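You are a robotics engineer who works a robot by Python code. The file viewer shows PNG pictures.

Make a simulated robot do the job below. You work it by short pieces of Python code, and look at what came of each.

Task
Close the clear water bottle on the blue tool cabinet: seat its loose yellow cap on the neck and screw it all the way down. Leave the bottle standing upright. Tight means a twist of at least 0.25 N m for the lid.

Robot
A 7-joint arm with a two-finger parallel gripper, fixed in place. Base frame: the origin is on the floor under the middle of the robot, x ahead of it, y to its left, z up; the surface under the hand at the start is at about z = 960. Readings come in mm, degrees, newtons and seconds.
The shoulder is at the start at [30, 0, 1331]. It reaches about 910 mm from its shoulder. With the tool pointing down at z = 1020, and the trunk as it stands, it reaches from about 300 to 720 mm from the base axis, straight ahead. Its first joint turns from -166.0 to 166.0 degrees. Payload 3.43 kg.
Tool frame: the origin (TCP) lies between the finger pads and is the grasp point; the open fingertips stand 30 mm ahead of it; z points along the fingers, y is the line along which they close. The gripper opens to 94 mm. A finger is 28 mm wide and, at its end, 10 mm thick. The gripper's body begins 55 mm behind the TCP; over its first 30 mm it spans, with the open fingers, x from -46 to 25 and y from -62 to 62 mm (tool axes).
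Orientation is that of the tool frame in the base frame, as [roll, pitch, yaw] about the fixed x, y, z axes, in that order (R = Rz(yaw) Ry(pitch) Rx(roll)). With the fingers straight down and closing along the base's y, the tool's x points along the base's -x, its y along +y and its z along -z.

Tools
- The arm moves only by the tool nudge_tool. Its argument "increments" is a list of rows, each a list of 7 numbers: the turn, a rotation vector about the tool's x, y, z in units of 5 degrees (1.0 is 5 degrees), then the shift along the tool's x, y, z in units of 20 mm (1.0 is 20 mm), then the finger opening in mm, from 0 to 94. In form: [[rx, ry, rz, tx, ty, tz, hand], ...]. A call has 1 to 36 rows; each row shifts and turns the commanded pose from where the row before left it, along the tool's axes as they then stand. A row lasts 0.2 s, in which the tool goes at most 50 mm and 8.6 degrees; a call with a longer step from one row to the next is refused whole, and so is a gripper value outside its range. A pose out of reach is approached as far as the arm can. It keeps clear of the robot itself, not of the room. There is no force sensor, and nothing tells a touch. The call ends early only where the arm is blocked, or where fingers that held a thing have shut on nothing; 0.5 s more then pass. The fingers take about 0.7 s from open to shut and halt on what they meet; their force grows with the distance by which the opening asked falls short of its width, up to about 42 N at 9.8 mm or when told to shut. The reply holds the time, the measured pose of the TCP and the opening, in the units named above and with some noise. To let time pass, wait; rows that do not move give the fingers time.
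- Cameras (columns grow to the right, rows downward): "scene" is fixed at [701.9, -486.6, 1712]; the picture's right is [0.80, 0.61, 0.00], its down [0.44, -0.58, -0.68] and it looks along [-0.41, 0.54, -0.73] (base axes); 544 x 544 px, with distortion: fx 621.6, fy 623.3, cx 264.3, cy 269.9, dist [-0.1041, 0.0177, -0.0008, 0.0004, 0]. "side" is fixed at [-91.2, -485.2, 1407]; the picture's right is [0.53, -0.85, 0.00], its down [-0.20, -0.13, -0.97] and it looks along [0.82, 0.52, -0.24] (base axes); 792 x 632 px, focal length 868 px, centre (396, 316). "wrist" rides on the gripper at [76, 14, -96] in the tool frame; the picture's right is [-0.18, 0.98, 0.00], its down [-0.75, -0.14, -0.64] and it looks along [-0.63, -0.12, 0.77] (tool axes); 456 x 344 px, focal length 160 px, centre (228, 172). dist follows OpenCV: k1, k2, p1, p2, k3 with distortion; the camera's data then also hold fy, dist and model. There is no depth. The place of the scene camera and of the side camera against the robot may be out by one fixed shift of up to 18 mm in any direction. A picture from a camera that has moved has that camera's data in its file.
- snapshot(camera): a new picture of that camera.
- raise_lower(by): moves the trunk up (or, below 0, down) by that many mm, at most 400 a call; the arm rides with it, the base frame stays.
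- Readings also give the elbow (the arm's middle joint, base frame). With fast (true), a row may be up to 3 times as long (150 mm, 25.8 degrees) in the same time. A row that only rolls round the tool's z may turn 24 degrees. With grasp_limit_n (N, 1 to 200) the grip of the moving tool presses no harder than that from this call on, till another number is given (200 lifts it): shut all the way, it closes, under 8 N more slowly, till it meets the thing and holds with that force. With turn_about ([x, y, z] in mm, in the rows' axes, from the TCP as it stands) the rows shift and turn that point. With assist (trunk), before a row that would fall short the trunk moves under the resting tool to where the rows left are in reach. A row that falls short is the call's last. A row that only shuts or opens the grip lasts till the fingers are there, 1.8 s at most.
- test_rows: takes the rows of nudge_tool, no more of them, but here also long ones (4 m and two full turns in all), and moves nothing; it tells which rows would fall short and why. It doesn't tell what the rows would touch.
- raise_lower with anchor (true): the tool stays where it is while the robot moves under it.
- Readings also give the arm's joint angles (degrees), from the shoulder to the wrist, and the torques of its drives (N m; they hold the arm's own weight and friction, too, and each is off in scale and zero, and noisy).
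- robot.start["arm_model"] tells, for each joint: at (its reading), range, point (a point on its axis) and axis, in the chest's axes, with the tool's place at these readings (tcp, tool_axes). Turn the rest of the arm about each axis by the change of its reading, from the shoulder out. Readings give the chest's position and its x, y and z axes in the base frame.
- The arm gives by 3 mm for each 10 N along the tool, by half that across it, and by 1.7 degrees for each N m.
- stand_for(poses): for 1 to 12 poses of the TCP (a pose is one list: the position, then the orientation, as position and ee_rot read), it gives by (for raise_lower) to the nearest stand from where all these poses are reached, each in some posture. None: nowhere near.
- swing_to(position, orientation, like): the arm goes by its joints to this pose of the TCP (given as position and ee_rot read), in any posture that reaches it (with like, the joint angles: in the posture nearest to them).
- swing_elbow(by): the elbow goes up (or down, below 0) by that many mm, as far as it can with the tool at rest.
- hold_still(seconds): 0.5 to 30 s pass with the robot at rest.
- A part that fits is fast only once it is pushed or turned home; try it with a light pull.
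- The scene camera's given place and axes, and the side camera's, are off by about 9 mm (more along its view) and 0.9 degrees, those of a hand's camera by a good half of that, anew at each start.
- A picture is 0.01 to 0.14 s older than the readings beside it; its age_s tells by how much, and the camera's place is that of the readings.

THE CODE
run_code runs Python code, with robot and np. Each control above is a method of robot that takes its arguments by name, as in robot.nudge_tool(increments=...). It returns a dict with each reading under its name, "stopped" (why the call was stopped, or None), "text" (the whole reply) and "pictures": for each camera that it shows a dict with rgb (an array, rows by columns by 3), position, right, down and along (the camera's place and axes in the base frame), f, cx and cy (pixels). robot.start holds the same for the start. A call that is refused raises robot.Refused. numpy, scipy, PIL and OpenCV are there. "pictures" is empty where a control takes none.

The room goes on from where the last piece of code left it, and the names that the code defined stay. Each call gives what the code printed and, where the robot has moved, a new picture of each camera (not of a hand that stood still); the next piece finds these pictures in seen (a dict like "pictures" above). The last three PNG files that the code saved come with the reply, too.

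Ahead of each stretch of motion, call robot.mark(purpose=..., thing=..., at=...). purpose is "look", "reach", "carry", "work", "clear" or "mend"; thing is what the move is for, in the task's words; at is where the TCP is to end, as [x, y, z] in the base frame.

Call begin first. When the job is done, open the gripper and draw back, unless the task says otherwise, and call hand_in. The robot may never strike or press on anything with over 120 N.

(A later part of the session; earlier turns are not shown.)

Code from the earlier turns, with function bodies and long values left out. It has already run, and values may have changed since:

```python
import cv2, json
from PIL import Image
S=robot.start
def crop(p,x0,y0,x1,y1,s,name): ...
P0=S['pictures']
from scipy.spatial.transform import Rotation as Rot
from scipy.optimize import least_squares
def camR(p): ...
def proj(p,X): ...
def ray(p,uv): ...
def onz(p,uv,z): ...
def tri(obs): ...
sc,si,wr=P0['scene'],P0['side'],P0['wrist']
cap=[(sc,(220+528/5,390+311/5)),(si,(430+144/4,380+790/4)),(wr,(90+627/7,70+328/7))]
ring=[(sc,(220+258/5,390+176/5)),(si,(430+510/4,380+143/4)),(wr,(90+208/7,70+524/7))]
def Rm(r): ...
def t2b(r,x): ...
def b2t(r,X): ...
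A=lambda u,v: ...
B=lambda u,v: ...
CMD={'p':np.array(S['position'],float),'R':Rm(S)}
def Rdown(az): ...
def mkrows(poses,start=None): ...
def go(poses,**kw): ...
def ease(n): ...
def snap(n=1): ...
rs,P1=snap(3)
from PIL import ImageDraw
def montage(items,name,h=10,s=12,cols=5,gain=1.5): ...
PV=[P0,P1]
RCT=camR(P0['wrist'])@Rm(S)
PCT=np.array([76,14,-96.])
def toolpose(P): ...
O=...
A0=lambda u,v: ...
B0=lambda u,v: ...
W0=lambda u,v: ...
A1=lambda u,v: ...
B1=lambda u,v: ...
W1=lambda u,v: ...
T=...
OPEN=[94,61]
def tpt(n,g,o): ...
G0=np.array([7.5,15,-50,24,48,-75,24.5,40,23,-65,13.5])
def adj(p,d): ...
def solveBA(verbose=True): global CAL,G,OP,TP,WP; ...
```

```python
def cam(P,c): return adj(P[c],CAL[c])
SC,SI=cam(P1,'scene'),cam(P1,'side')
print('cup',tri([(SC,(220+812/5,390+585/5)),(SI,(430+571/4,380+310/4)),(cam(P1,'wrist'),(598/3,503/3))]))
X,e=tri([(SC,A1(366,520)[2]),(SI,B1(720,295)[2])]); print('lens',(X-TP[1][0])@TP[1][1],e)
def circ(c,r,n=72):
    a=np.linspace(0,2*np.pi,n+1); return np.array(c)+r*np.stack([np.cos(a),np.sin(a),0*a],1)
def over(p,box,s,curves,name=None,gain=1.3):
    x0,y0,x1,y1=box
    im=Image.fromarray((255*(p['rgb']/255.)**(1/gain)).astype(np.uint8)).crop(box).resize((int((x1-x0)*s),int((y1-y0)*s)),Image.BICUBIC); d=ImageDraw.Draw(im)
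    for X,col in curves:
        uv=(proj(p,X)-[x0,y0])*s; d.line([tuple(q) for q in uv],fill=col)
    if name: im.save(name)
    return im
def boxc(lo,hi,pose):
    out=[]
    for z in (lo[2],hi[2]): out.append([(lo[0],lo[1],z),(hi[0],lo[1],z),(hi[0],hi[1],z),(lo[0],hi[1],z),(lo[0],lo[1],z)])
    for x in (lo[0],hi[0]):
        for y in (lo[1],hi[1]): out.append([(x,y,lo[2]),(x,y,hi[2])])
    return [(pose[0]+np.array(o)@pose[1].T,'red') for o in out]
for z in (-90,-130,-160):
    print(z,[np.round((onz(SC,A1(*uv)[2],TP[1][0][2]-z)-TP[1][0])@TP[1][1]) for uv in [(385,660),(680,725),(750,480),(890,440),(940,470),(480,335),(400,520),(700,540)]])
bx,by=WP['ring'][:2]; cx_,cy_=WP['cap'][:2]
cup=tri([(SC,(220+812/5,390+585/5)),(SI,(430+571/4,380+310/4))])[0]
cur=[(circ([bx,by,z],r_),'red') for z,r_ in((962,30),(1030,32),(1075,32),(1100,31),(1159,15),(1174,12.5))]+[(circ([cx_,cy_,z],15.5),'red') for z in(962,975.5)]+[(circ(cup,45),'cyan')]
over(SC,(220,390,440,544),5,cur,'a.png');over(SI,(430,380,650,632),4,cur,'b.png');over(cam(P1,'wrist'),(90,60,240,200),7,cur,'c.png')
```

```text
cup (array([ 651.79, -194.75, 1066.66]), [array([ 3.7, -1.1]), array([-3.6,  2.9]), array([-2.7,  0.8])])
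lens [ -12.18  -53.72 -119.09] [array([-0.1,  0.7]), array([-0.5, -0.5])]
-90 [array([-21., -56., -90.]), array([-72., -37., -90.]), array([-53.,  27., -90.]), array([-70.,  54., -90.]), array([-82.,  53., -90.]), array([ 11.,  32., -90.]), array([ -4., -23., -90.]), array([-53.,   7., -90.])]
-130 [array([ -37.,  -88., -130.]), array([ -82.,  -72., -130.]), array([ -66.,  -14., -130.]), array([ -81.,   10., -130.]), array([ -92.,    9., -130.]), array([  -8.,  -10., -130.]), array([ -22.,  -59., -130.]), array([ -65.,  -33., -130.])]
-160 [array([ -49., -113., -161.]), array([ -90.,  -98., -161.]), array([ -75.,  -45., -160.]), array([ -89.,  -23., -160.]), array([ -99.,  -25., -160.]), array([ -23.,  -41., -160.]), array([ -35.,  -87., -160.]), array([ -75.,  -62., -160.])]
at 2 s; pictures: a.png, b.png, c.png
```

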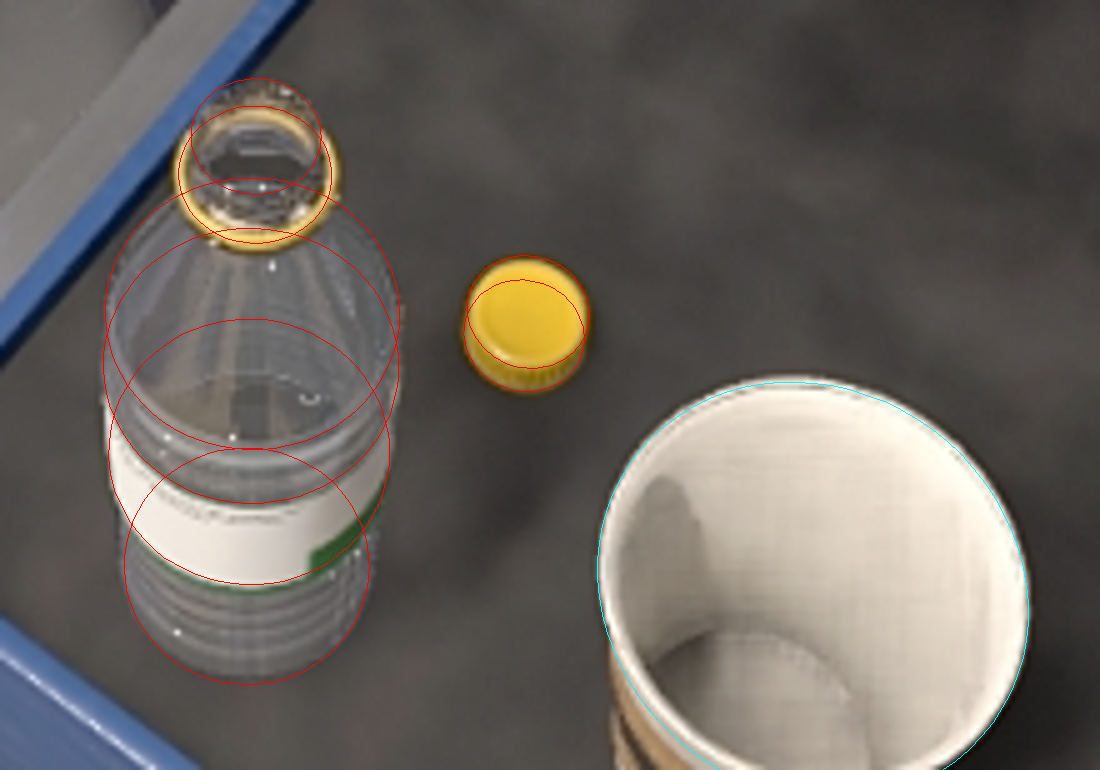

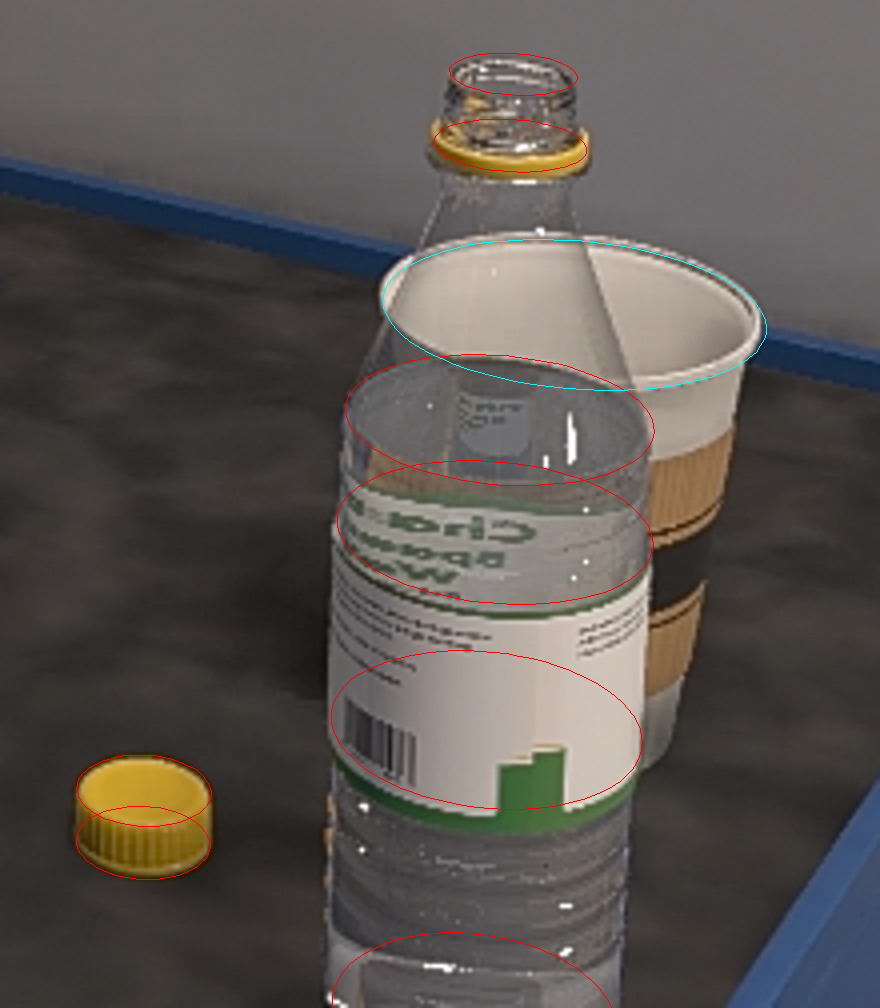

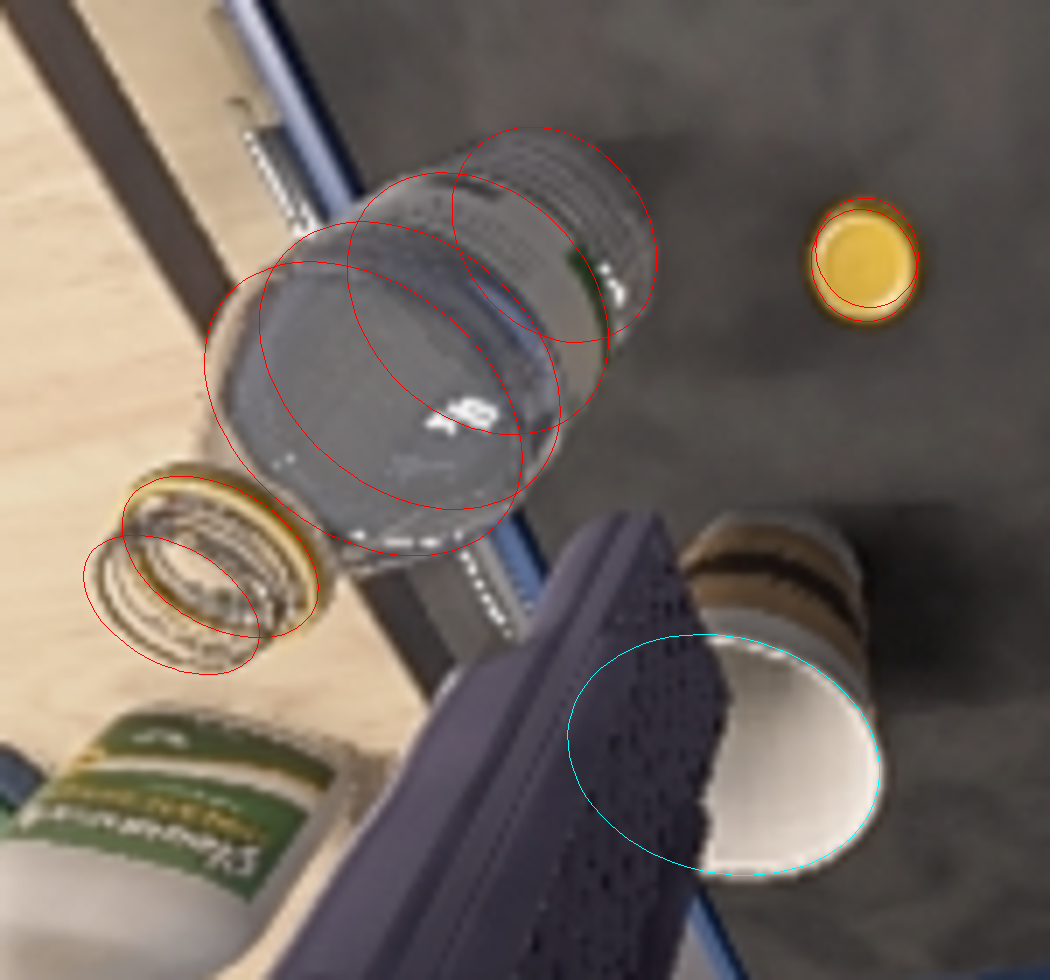

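```python
def prism(poly,z0,z1):
    poly=np.array(poly+[poly[0]],float); e=np.concatenate([np.linspace(a,b,12) for a,b in zip(poly[:-1],poly[1:])])
    return np.concatenate([np.c_[e,np.full(len(e),z)] for z in np.linspace(z0,z1,4)])
parts={'body':prism([(24,47),(-24,47),(-24,-47),(24,-47)],-53,-103),
'house':prism([(-5,-35),(-28,-80),(-82,-62),(-66,-14),(-94,5),(-85,25),(-20,35)],-84,-160),
'cam':prism([(62,-6),(108,2),(102,38),(56,30)],-84,-122),
'wrist':prism([(42*np.cos(a),42*np.sin(a)) for a in np.arange(0,6.28,.4)],-105,-230)}
cur=[(TP[1][0]+v@TP[1][1].T,c) for v,c in zip(parts.values(),('red','lime','cyan','yellow'))]
over(SC,(255,100,485,360),4,cur,'a.png');over(SI,(310,60,540,360),3.5,cur,'b.png')
prof=np.array([(r_,z) for z in np.arange(962,1174,2.) for r_ in [np.interp(z,[962,1098,1150,1160,1174],[32.5,32.5,16,17,14])]])
profc=np.array([(np.interp(z,[962,1070],[32,46]),z) for z in np.arange(962,1071,2.)]+[(r_,1070) for r_ in range(0,46,2)])
def clear(p,R):
    out={}
    for n,v in parts.items():
        X=p+v@R.T; o=[]
        for c,pr in (((bx,by),prof),(cup[:2],profc)):
            q=np.c_[np.linalg.norm(X[:,:2]-c,axis=1),X[:,2]]; d=np.linalg.norm(q[:,None]-pr[None],axis=2).min(); o.append(round(d))
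        out[n]=o
    return out
print(cup)
for az in range(170,400,10): print(az,clear(np.array([cx_,cy_,995]),Rdown(az)))
```

```text
[ 649.5  -199.56 1071.36]
170 {'body': [14, 41], 'house': [3, 9], 'cam': [72, 130], 'wrist': [19, 43]}
180 {'body': [12, 33], 'house': [17, 9], 'cam': [62, 127], 'wrist': [20, 43]}
190 {'body': [9, 27], 'house': [28, 9], 'cam': [52, 122], 'wrist': [20, 43]}
200 {'body': [9, 22], 'house': [37, 9], 'cam': [41, 116], 'wrist': [20, 43]}
210 {'body': [13, 20], 'house': [44, 9], 'cam': [30, 109], 'wrist': [20, 43]}
220 {'body': [19, 21], 'house': [50, 9], 'cam': [19, 101], 'wrist': [19, 43]}
230 {'body': [27, 24], 'house': [56, 9], 'cam': [7, 92], 'wrist': [20, 43]}
240 {'body': [33, 26], 'house': [63, 9], 'cam': [0, 82], 'wrist': [19, 43]}
250 {'body': [37, 24], 'house': [68, 18], 'cam': [0, 72], 'wrist': [20, 43]}
260 {'body': [37, 20], 'house': [72, 31], 'cam': [0, 61], 'wrist': [19, 43]}
270 {'body': [35, 20], 'house': [73, 43], 'cam': [0, 50], 'wrist': [20, 43]}
280 {'body': [30, 22], 'house': [72, 53], 'cam': [1, 40], 'wrist': [19, 43]}
290 {'body': [22, 27], 'house': [67, 59], 'cam': [0, 28], 'wrist': [20, 43]}
300 {'body': [15, 34], 'house': [61, 65], 'cam': [0, 15], 'wrist': [19, 43]}
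310 {'body': [10, 42], 'house': [54, 71], 'cam': [12, 9], 'wrist': [20, 43]}
320 {'body': [8, 47], 'house': [47, 77], 'cam': [23, 9], 'wrist': [20, 43]}
330 {'body': [10, 48], 'house': [40, 83], 'cam': [34, 9], 'wrist': [20, 43]}
340 {'body': [14, 46], 'house': [33, 85], 'cam': [45, 9], 'wrist': [20, 43]}
350 {'body': [14, 41], 'house': [28, 84], 'cam': [56, 9], 'wrist': [19, 43]}
360 {'body': [12, 33], 'house': [24, 79], 'cam': [66, 9], 'wrist': [20, 43]}
370 {'body': [9, 27], 'house': [21, 72], 'cam': [76, 9], 'wrist': [19, 43]}
380 {'body': [9, 22], 'house': [15, 65], 'cam': [85, 14], 'wrist': [20, 43]}
390 {'body': [13, 20], 'house': [7, 58], 'cam': [94, 27], 'wrist': [20, 43]}
at 2 s; pictures: a.png, b.png
```

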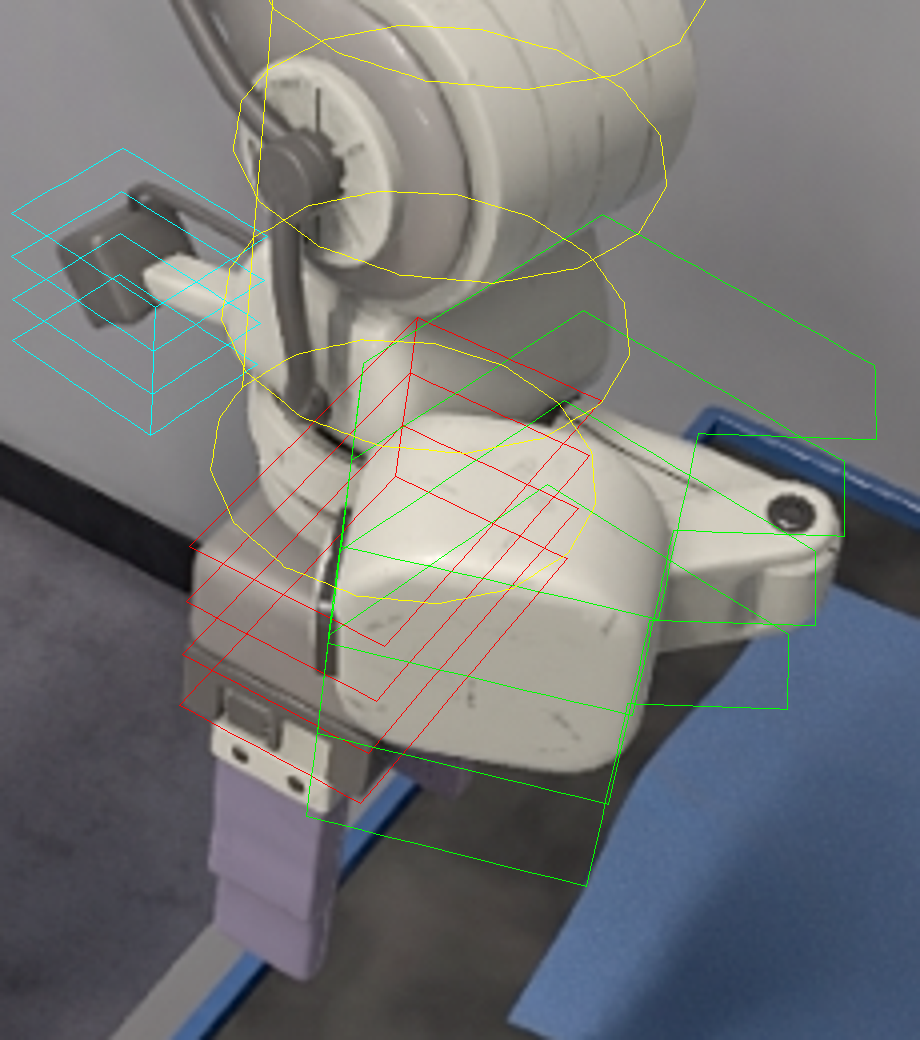

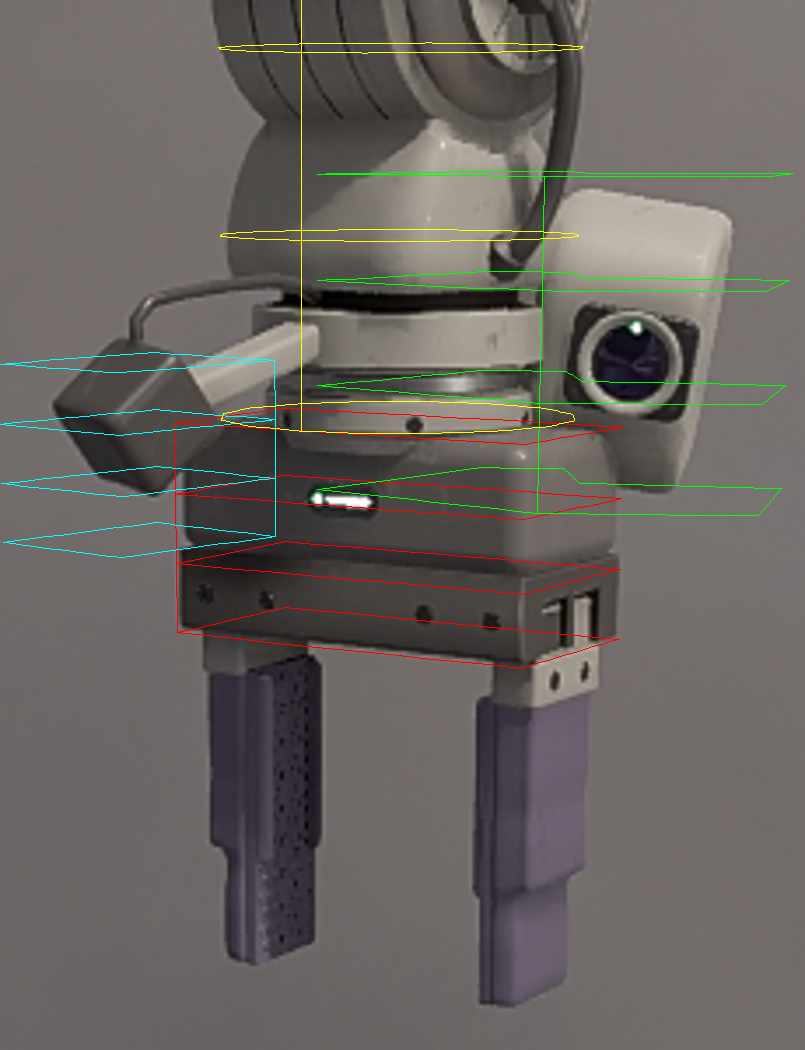

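```python
robot.mark(purpose='reach',thing='yellow cap',at=[548,-139,995])
p0=CMD['p'].copy(); p1=np.array([548,-137.5,1100.])
r=go([(p0+(p1-p0)*s,Rdown(180+40*s),60-8*s) for s in ease(9)])
rs,P2=snap(3); PV.append(P2); OPEN.append(r['opening'])
p,R=toolpose(P2); print(p,Rot.from_matrix(R).as_euler('xyz',degrees=True))
cur=[(circ([bx,by,z],r_),'red') for z,r_ in((1159,15),(1174,12.5))]+[(circ([cx_,cy_,z],15.5),'red') for z in(962,975.5)]
over(cam(P2,'wrist'),(0,0,456,240),3,cur,'c.png')
```

```text
cmd [ 548.  -137.5 1100. ] | t: 4.6
position: [547.7, -139.1, 1100.0]
ee_rot: [179.9, 0.1, -140.1]
opening: 52.5
joint angles: [20.2, 48.5, 7.3, 93.1, -8.5, 39.0, -48.6]
joint torques: [0.48, -17.28, -0.38, -5.44, -0.18, -0.12, -0.03]
elbow: [312.1, -98.5, 1542.6]
joints allow a turn about the tool's z of: [270.0, -160.0]
trunk travel left (down, up): [-340.0, 250.0]
chest position: [-0.5, -0.3, 1331.0]
chest axes: [[1.0, 0.0, -0.0003], [0.0, 1.0, -0.0001], [0.0003, 0.0001, 1.0]]
[ 546.93 -140.01 1100.89] [ 179.89   -0.07 -140.17]
at 5 s; pictures: scene, wrist, side, c.png
```

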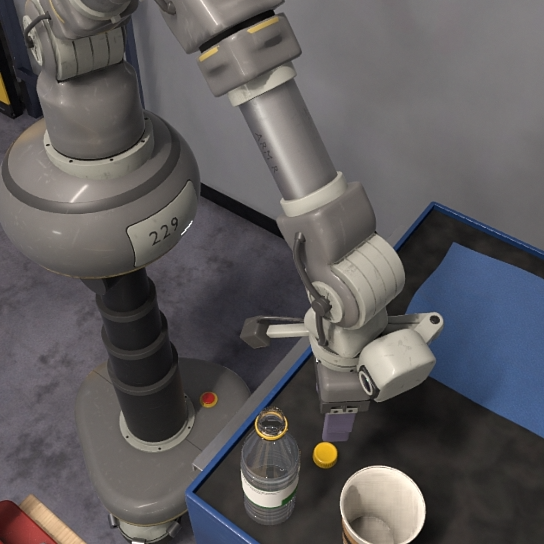

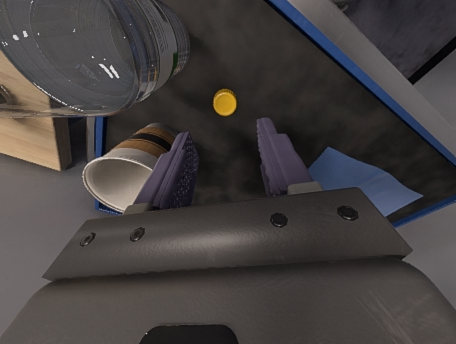

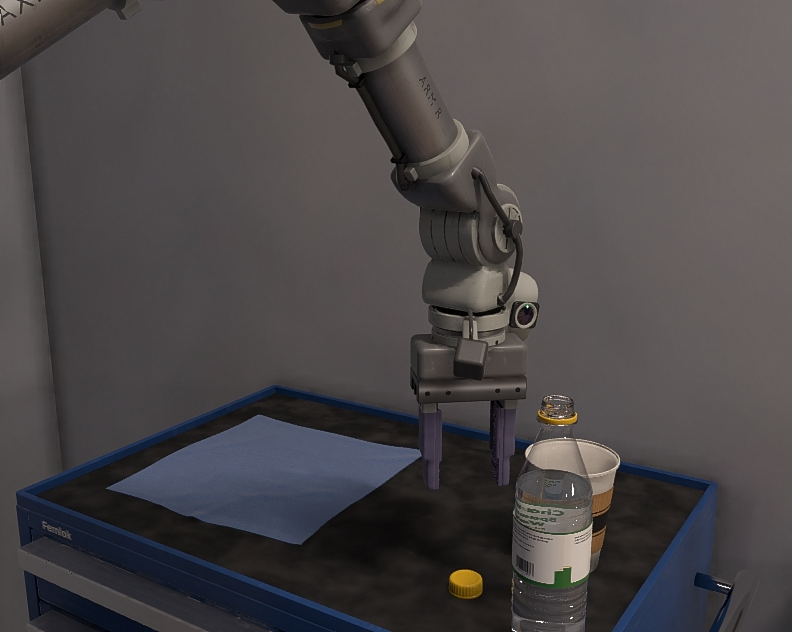

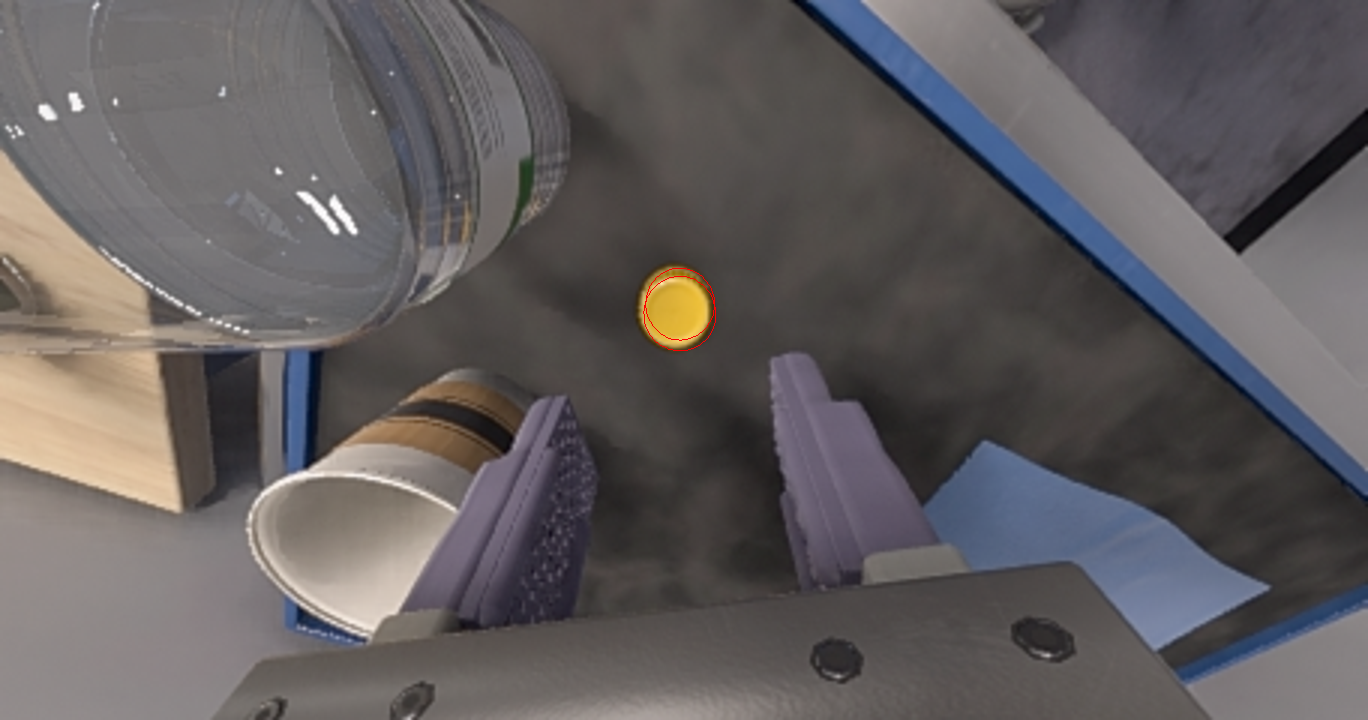

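```python
def predT(i,n,c):
    p,R=toolpose(PV[i]); return proj(cam(PV[i],c),p+R@tpt(n,G,OPEN[i]+.7))[0]
L=[(n,'scene') for n in('fs+-','fs--','bt+-')]+[(n,'side') for n in('so++','si++','si+-','so+-','ti++','ti+-')]+[(n,'wrist') for n in ('ti++','ti+-','ti--')]
it=[(n+c,P2[c],predT(2,n,c)) for n,c in L]+[(n,P2['wrist'],proj(cam(P2,'wrist'),WP[n])[0]) for n in('clFR','clFL','cabBR')]
montage(it,'a.png',gain=1.8)
print([(a,c) for a,b,c in it])
```

```text
[('fs+-scene', array([335.36, 413.97])), ('fs--scene', array([350.13, 413.21])), ('bt+-scene', array([322.41, 405.66])), ('so++side', array([429.59, 395.25])), ('si++side', array([450.16, 394.33])), ('si+-side', array([499.85, 392.09])), ('so+-side', array([520.02, 391.19])), ('ti++side', array([440.98, 491.15])), ('ti+-side', array([500.1 , 487.69])), ('ti++wrist', array([256.36, 119.57])), ('ti+-wrist', array([189.56, 131.66])), ('ti--wrist', array([199.62, 158.58])), ('clFR', array([329.64, 147.85])), ('clFL', array([425.99, 197.19])), ('cabBR', array([ 96.08, 210.44]))]
at 5 s; pictures: a.png
```

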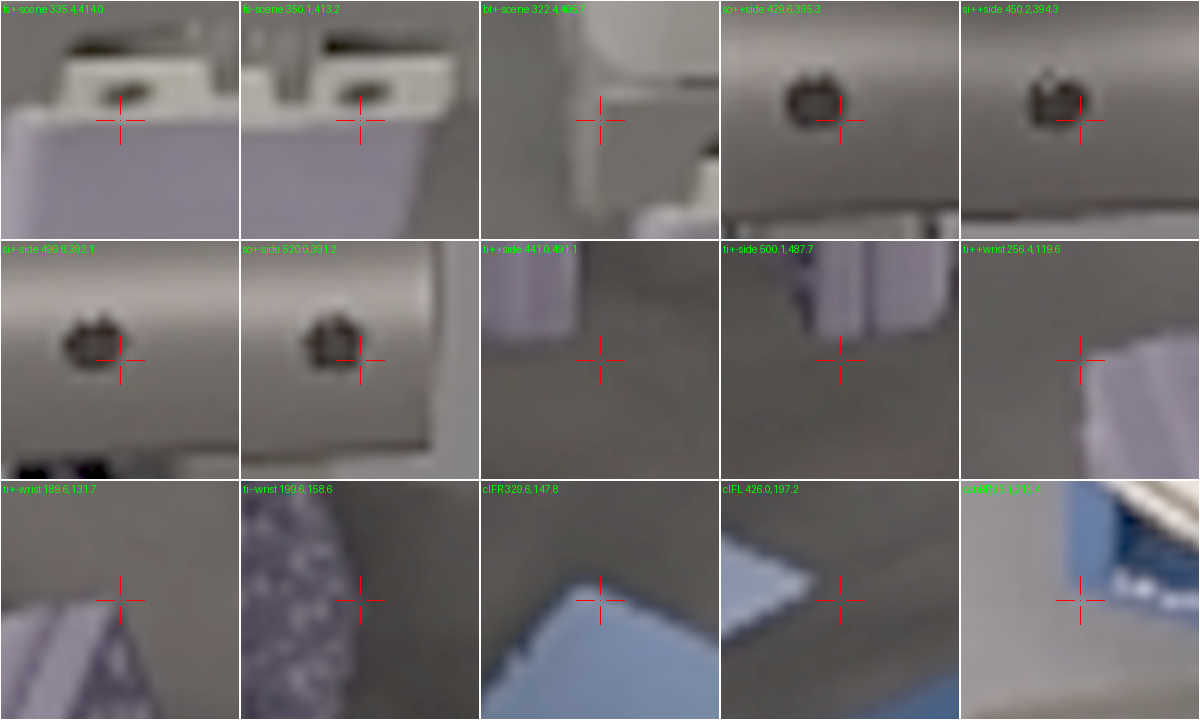

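```python
def fromM(it,xy,cols=5,W=240,s=12):
    return [None if q is None else np.array(a[2])+(np.array(q)-[(k%cols)*W+W/2,(k//cols)*W+W/2])/s for k,(a,q) in enumerate(zip(it,xy))]
uv=fromM(it,[(127,93),(363,93),(590,93),(814,103),(1057,103),(94,344),(335,344),(578,343),(815,342),(1083,354),(115,590),(357,594),(588,580),(817,581),(1064,587)])
for (n,c),u,s_ in zip(L,uv,[.4,.4,.8,.4,.4,.4,.4,.7,.7,1,1,1]): T.append((n,2,c,u,s_))
for n,u,s_ in zip(('clFR','clFL','cabBR'),uv[12:],(.4,.5,.7)): O.append((n,2,'wrist',u,s_))
O.append(('cap',2,'wrist',(677.5/3,312.5/3),.3))
import inspect
ES=np.array([.9,.9,.9,.12,.12,.12,.7])
def solveBA(verbose=True):
    global CAL,WP,G,TP,OP,CAMS
    names=sorted({o[0] for o in O}); nv=len(PV)
    X0=[tri([(PV[i][c],uv) for n,i,c,uv,s in O if n==m])[0] for m in names]
    x0=np.r_[np.zeros(18),G0,np.zeros(7*nv),np.ravel(X0)]
    tp0=[toolpose(P) for P in PV]
    def unpack(x):
        cal={'scene':x[:6],'side':x[6:12],'wrist':x[12:18]}; g=x[18:29]; e=x[29:29+7*nv].reshape(nv,7); W=dict(zip(names,x[29+7*nv:].reshape(-1,3)))
        tp=[(tp0[i][0]+e[i,:3],Rot.from_rotvec(e[i,3:6],degrees=True).as_matrix()@tp0[i][1]) for i in range(nv)]
        C={};a=adj(sc,cal['scene']);b=adj(si,cal['side'])
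        for i in range(nv):
            C[i,'scene']=dict(a,rgb=PV[i]['scene']['rgb']);C[i,'side']=dict(b,rgb=PV[i]['side']['rgb'])
            w=dict(PV[i]['wrist']); w['position']=tp[i][0]+tp[i][1]@PCT; w['right'],w['down'],w['along']=RCT@tp[i][1].T; C[i,'wrist']=adj(w,cal['wrist'])
        return cal,g,e,W,tp,C
    def f(x):
        cal,g,e,W,tp,C=unpack(x)
        r=[(proj(C[i,c],W[n])[0]-uv)/s for n,i,c,uv,s in O]
        r+=[(proj(C[i,c],tp[i][0]+tp[i][1]@tpt(n,g,OPEN[i]+e[i,6]))[0]-uv)/s for n,i,c,uv,s in T]
        r+=[cal['scene']/[12,12,16,.7,.7,.7],cal['side']/[12,12,16,.7,.7,.7],cal['wrist']/[4,4,9,.5,.5,.5],(g-G0)/np.r_[[5]*10,.7],(e/ES).ravel()]
        return np.concatenate(r)
    s=least_squares(f,x0,loss='soft_l1',f_scale=2); CAL,G,e,WP,TP,CAMS=unpack(s.x); OP=np.array(OPEN)+e[:,6]
    sd=np.sqrt(np.diag(np.linalg.inv(s.jac.T@s.jac)))
    if verbose:
        print(CAL,G,e,sep='\n'); 
        for k,n in enumerate(names): print(n,WP[n],sd[29+7*nv+3*k:][:3])
        for o,rr in zip(O+T,s.fun[:2*len(O+T)].reshape(-1,2)):
            if abs(rr).max()>1.8: print(o[:3],rr*o[4])
        print('rms',np.sqrt(np.mean(s.fun**2)),'tool',TP[-1][0],Rot.from_matrix(TP[-1][1]).as_euler('xyz',degrees=True))
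solveBA()
```

```text
{'scene': array([ 4.88, -5.95, 10.98,  0.32, -0.42, -0.27]), 'side': array([-7.11, -0.32,  1.46,  0.47,  0.64, -0.08]), 'wrist': array([ 3.12,  3.8 , 12.98,  0.21,  0.45, -0.05])}
[  7.51  15.74 -47.83  23.36  46.74 -73.5   23.85  39.05  21.44 -63.33
  13.4 ]
[[-0.19 -0.21 -0.38 -0.05  0.13 -0.01  0.73]
 [ 0.34 -0.6  -0.2   0.03 -0.    0.02  1.25]
 [-0.12  0.75  0.6   0.02 -0.11 -0.03  0.42]]
cabBL [892.68 385.43 970.59] [10.38 10.14  6.6 ]
cabBR [ 891.14 -287.61  971.55] [3.87 1.73 2.37]
cabFL [438.65 382.83 971.41] [1.88 2.85 2.3 ]
cabFR [ 439.2  -286.44  969.66] [1.29 1.54 2.53]
cap [ 548.35 -140.16  974.47] [0.91 0.87 1.19]
clBL [797.14 333.31 961.69] [4.89 5.33 3.99]
clBR [810.5   51.73 962.92] [2.92 1.93 2.32]
clFL [512.01 320.25 962.06] [1.49 2.05 1.75]
clFR [528.52  39.45 964.2 ] [1.03 1.08 1.39]
ring [ 527.07 -231.71 1158.82] [0.81 0.91 0.83]
rms 0.4778502005042929 tool [ 546.81 -139.26 1101.49] [ 179.95    0.03 -140.2 ]
at 5 s; pictures: none, as the robot has not moved
```

```python
robot.mark(purpose='reach',thing='yellow cap',at=[548.3,-140.2,994])
p0=CMD['p'].copy(); p1=p0+np.array([1.5,-0.9,1013-1101.5])
r=go([(p0+(p1-p0)*s,Rdown(220),52-6*s) for s in ease(7)])
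rs,P3=snap(3); PV.append(P3); OPEN.append(r['opening'])
p,R=toolpose(P3); print(p,Rot.from_matrix(R).as_euler('xyz',degrees=True))
cx_,cy_,cz=WP['cap']
cur=[(circ([cx_,cy_,z],15.5),'red') for z in(cz-13,cz)]
over(cam(P3,'wrist'),(170,90,290,190),9,cur,'c.png')
crop(P3['side'],400,450,560,620,6,'b.png')
```

```text
cmd [ 549.5 -138.4 1011.5] | t: 6.5
position: [549.1, -138.4, 1013.6]
ee_rot: [179.8, 0.0, -140.1]
opening: 46.7
joint angles: [19.1, 59.1, 6.0, 89.9, -9.6, 31.7, -47.7]
joint torques: [1.22, -17.71, -0.69, -4.87, -0.24, -0.13, 0.01]
elbow: [345.8, -104.9, 1488.4]
joints allow a turn about the tool's z of: [270.0, -160.0]
trunk travel left (down, up): [-340.0, 250.0]
chest position: [-0.5, -0.5, 1331.0]
chest axes: [[1.0, 0.0, -0.0003], [0.0, 1.0, 0.0001], [0.0003, -0.0001, 1.0]]
[ 547.38 -139.04 1012.8 ] [ 179.82   -0.12 -140.15]
at 6 s; pictures: scene, wrist, side, c.png, b.png
```

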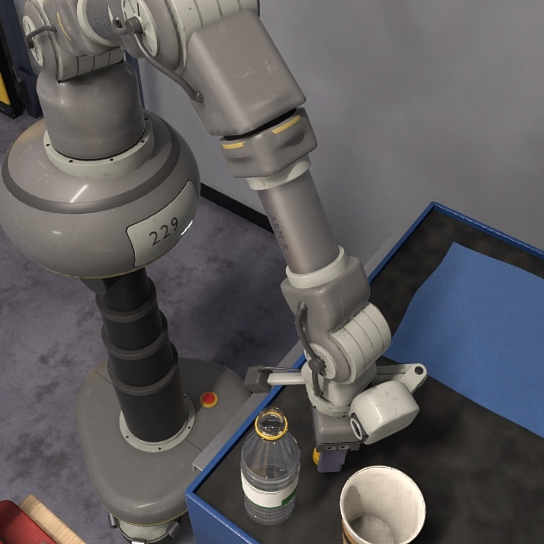

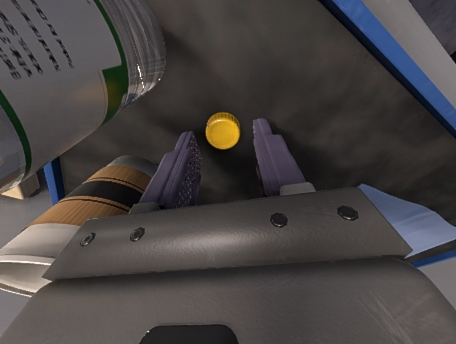

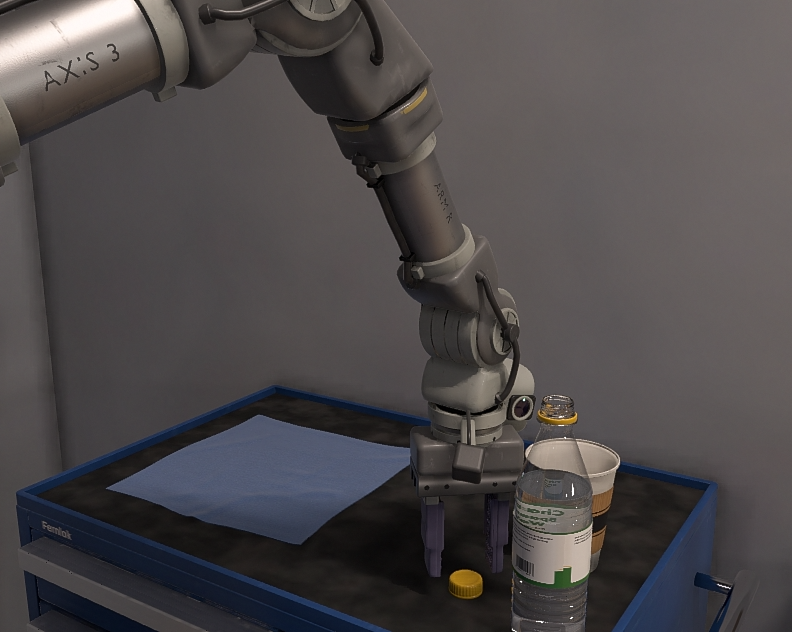

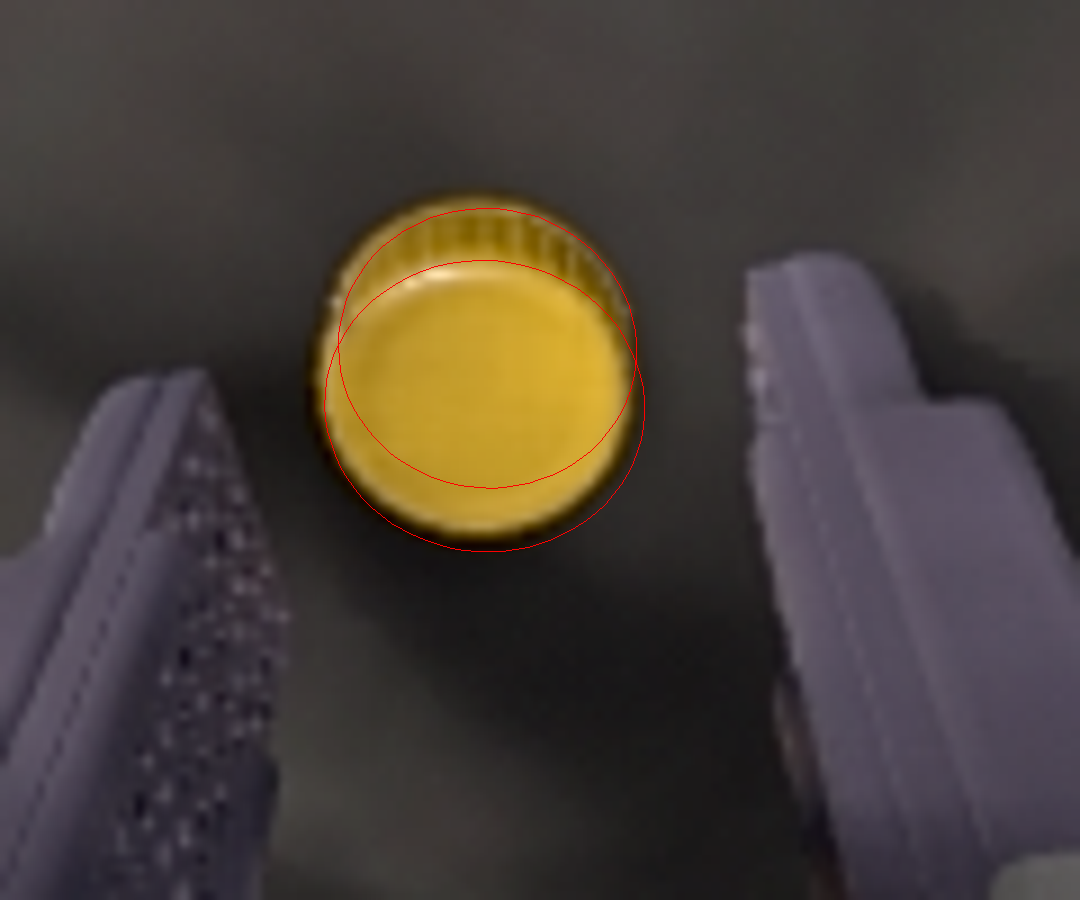

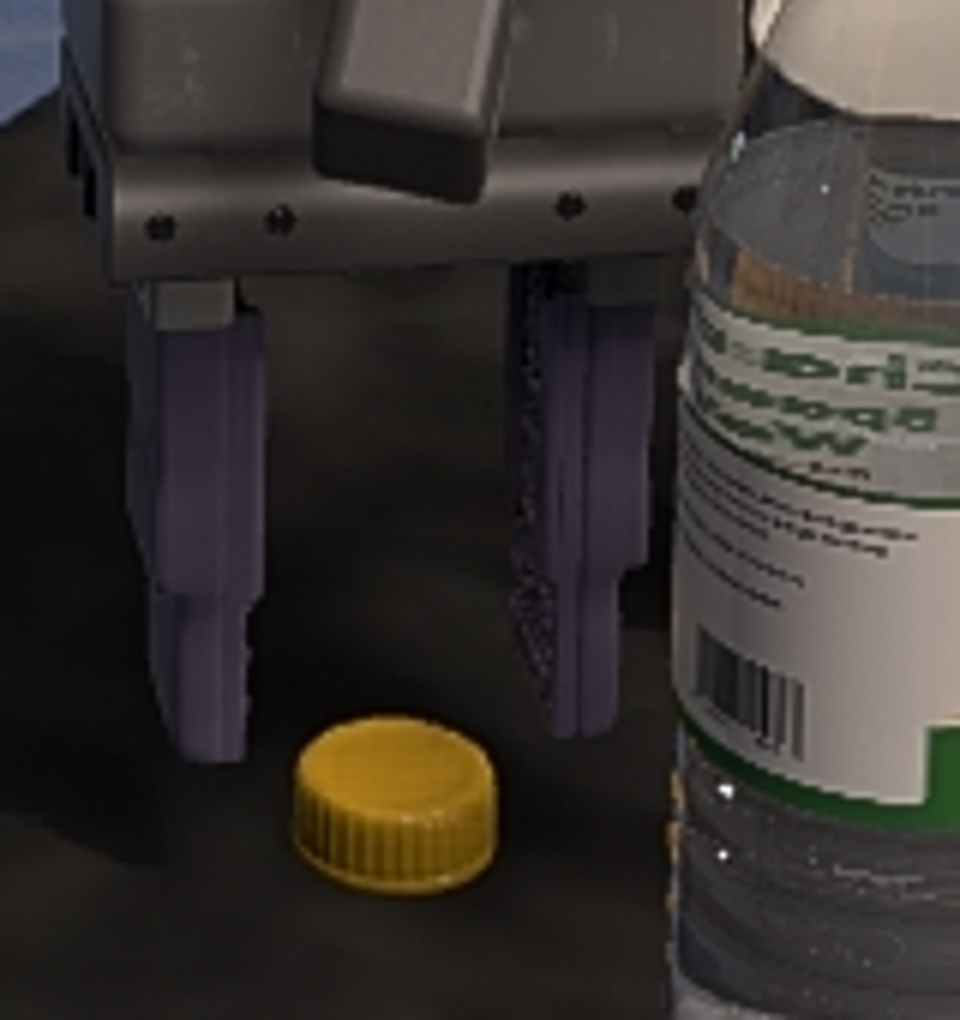

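```python
B3=lambda u,v:(3,'side',(400+u/6,450+v/6)); W3=lambda u,v:(3,'wrist',(170+u/9,90+v/9))
T+=[('so++',*B3(160,226),.4),('si++',*B3(280,219),.4),('si+-',*B3(569,206),.4),('so+-',*B3(686,200),.6),('ti++',*B3(246,762),.7),('ti+-',*B3(553,741),.7),
('ti++',*W3(748,269),1),('ti+-',*W3(205,366),1),('ti--',*W3(291,612),1)]
O.append(('cap',*W3(476,394),.3))
it=[(n,P3['scene'],predT(3,n,'scene')) for n in('fs+-','fs--')]+[(n,P3['wrist'],proj(cam(P3,'wrist'),WP[n])[0]) for n in('clFR',)]
montage(it,'a.png',gain=1.8)
solveBA()
print('cap in tool',(WP['cap']-TP[3][0])@TP[3][1])
```

```text
{'scene': array([ 4.73, -5.86,  9.8 ,  0.32, -0.38, -0.31]), 'side': array([-6.83, -0.88, -0.14,  0.54,  0.65, -0.08]), 'wrist': array([ 3.17,  4.  , 12.76,  0.16,  0.47, -0.03])}
[  7.53  15.83 -47.99  23.37  46.85 -73.71  23.78  39.12  21.48 -63.53
  13.45]
[[-0.38 -0.19 -0.38 -0.07  0.13 -0.01  0.85]
 [ 0.15 -0.93 -0.45  0.   -0.    0.02  1.32]
 [-0.39  0.24  0.12  0.02 -0.1  -0.03  0.47]
 [ 0.66  0.75  0.75  0.02  0.03 -0.01  0.65]]
cabBL [893.09 386.03 969.16] [10.3  10.02  6.46]
cabBR [ 891.32 -288.42  970.75] [3.75 1.53 2.16]
cabFL [438.1  383.3  970.41] [1.81 2.7  2.15]
cabFR [ 438.65 -287.31  969.1 ] [1.17 1.39 2.42]
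cap [ 548.   -140.84  973.79] [0.73 0.68 0.93]
clBL [797.32 333.76 960.38] [4.8  5.18 3.8 ]
clBR [810.56  51.53 961.89] [2.8  1.84 2.09]
clFL [511.6  320.59 961.03] [1.41 1.88 1.53]
clFR [528.14  39.22 963.38] [0.91 0.97 1.15]
ring [ 526.84 -232.34 1158.57] [0.74 0.74 0.75]
rms 0.4835704473428886 tool [ 548.04 -138.29 1013.55] [ 179.78   -0.12 -140.16]
cap in tool [ 1.58 -2.08 39.75]
at 6 s; pictures: a.png
```

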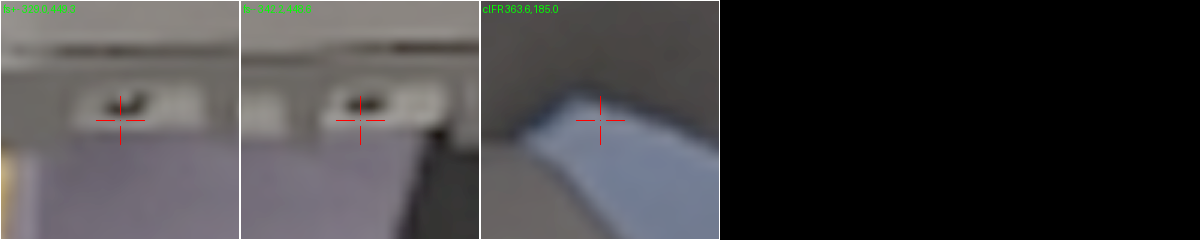

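```python
uv=fromM(it,[(124,106),(365,104),(577,93)])
T+=[('fs+-',3,'scene',uv[0],.5),('fs--',3,'scene',uv[1],.4)];O.append(('clFR',3,'wrist',uv[2],.5))
p0=CMD['p'].copy(); p1=p0+np.array([0,-2.4,-20.3])
r=go([(p0+(p1-p0)*s,Rdown(220),46-4*s) for s in ease(4)])
rs,P4=snap(3); PV.append(P4); OPEN.append(r['opening'])
p,R=toolpose(P4); print(p,Rot.from_matrix(R).as_euler('xyz',degrees=True))
def capcur(P,c=(0,0,19.5),col='red'):
    p,R=toolpose(P); return [(p+circ([c[0],c[1],z],15.5)@R.T,col) for z in(c[2],c[2]+13)]
over(cam(P4,'wrist'),(170,90,290,190),9,capcur(P4),'c.png')
crop(P4['side'],400,450,560,620,6,'b.png')
```

```text
cmd [ 549.5 -140.8  991.2] | t: 7.6
position: [550.5, -141.6, 991.9]
ee_rot: [179.8, 0.0, -140.1]
opening: 43.9
joint angles: [19.3, 61.9, 5.8, 88.3, -9.9, 30.5, -47.9]
joint torques: [0.52, -17.92, -1.04, -4.86, -0.2, -0.11, 0.0]
elbow: [352.1, -107.5, 1470.5]
joints allow a turn about the tool's z of: [270.0, -160.0]
trunk travel left (down, up): [-340.0, 250.0]
chest position: [-0.4, -0.5, 1331.0]
chest axes: [[1.0, 0.0, -0.0004], [0.0, 1.0, 0.0001], [0.0004, -0.0001, 1.0]]
[ 548.78 -140.92  992.65] [ 179.77   -0.15 -140.16]
at 8 s; pictures: scene, wrist, side, c.png, b.png
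```

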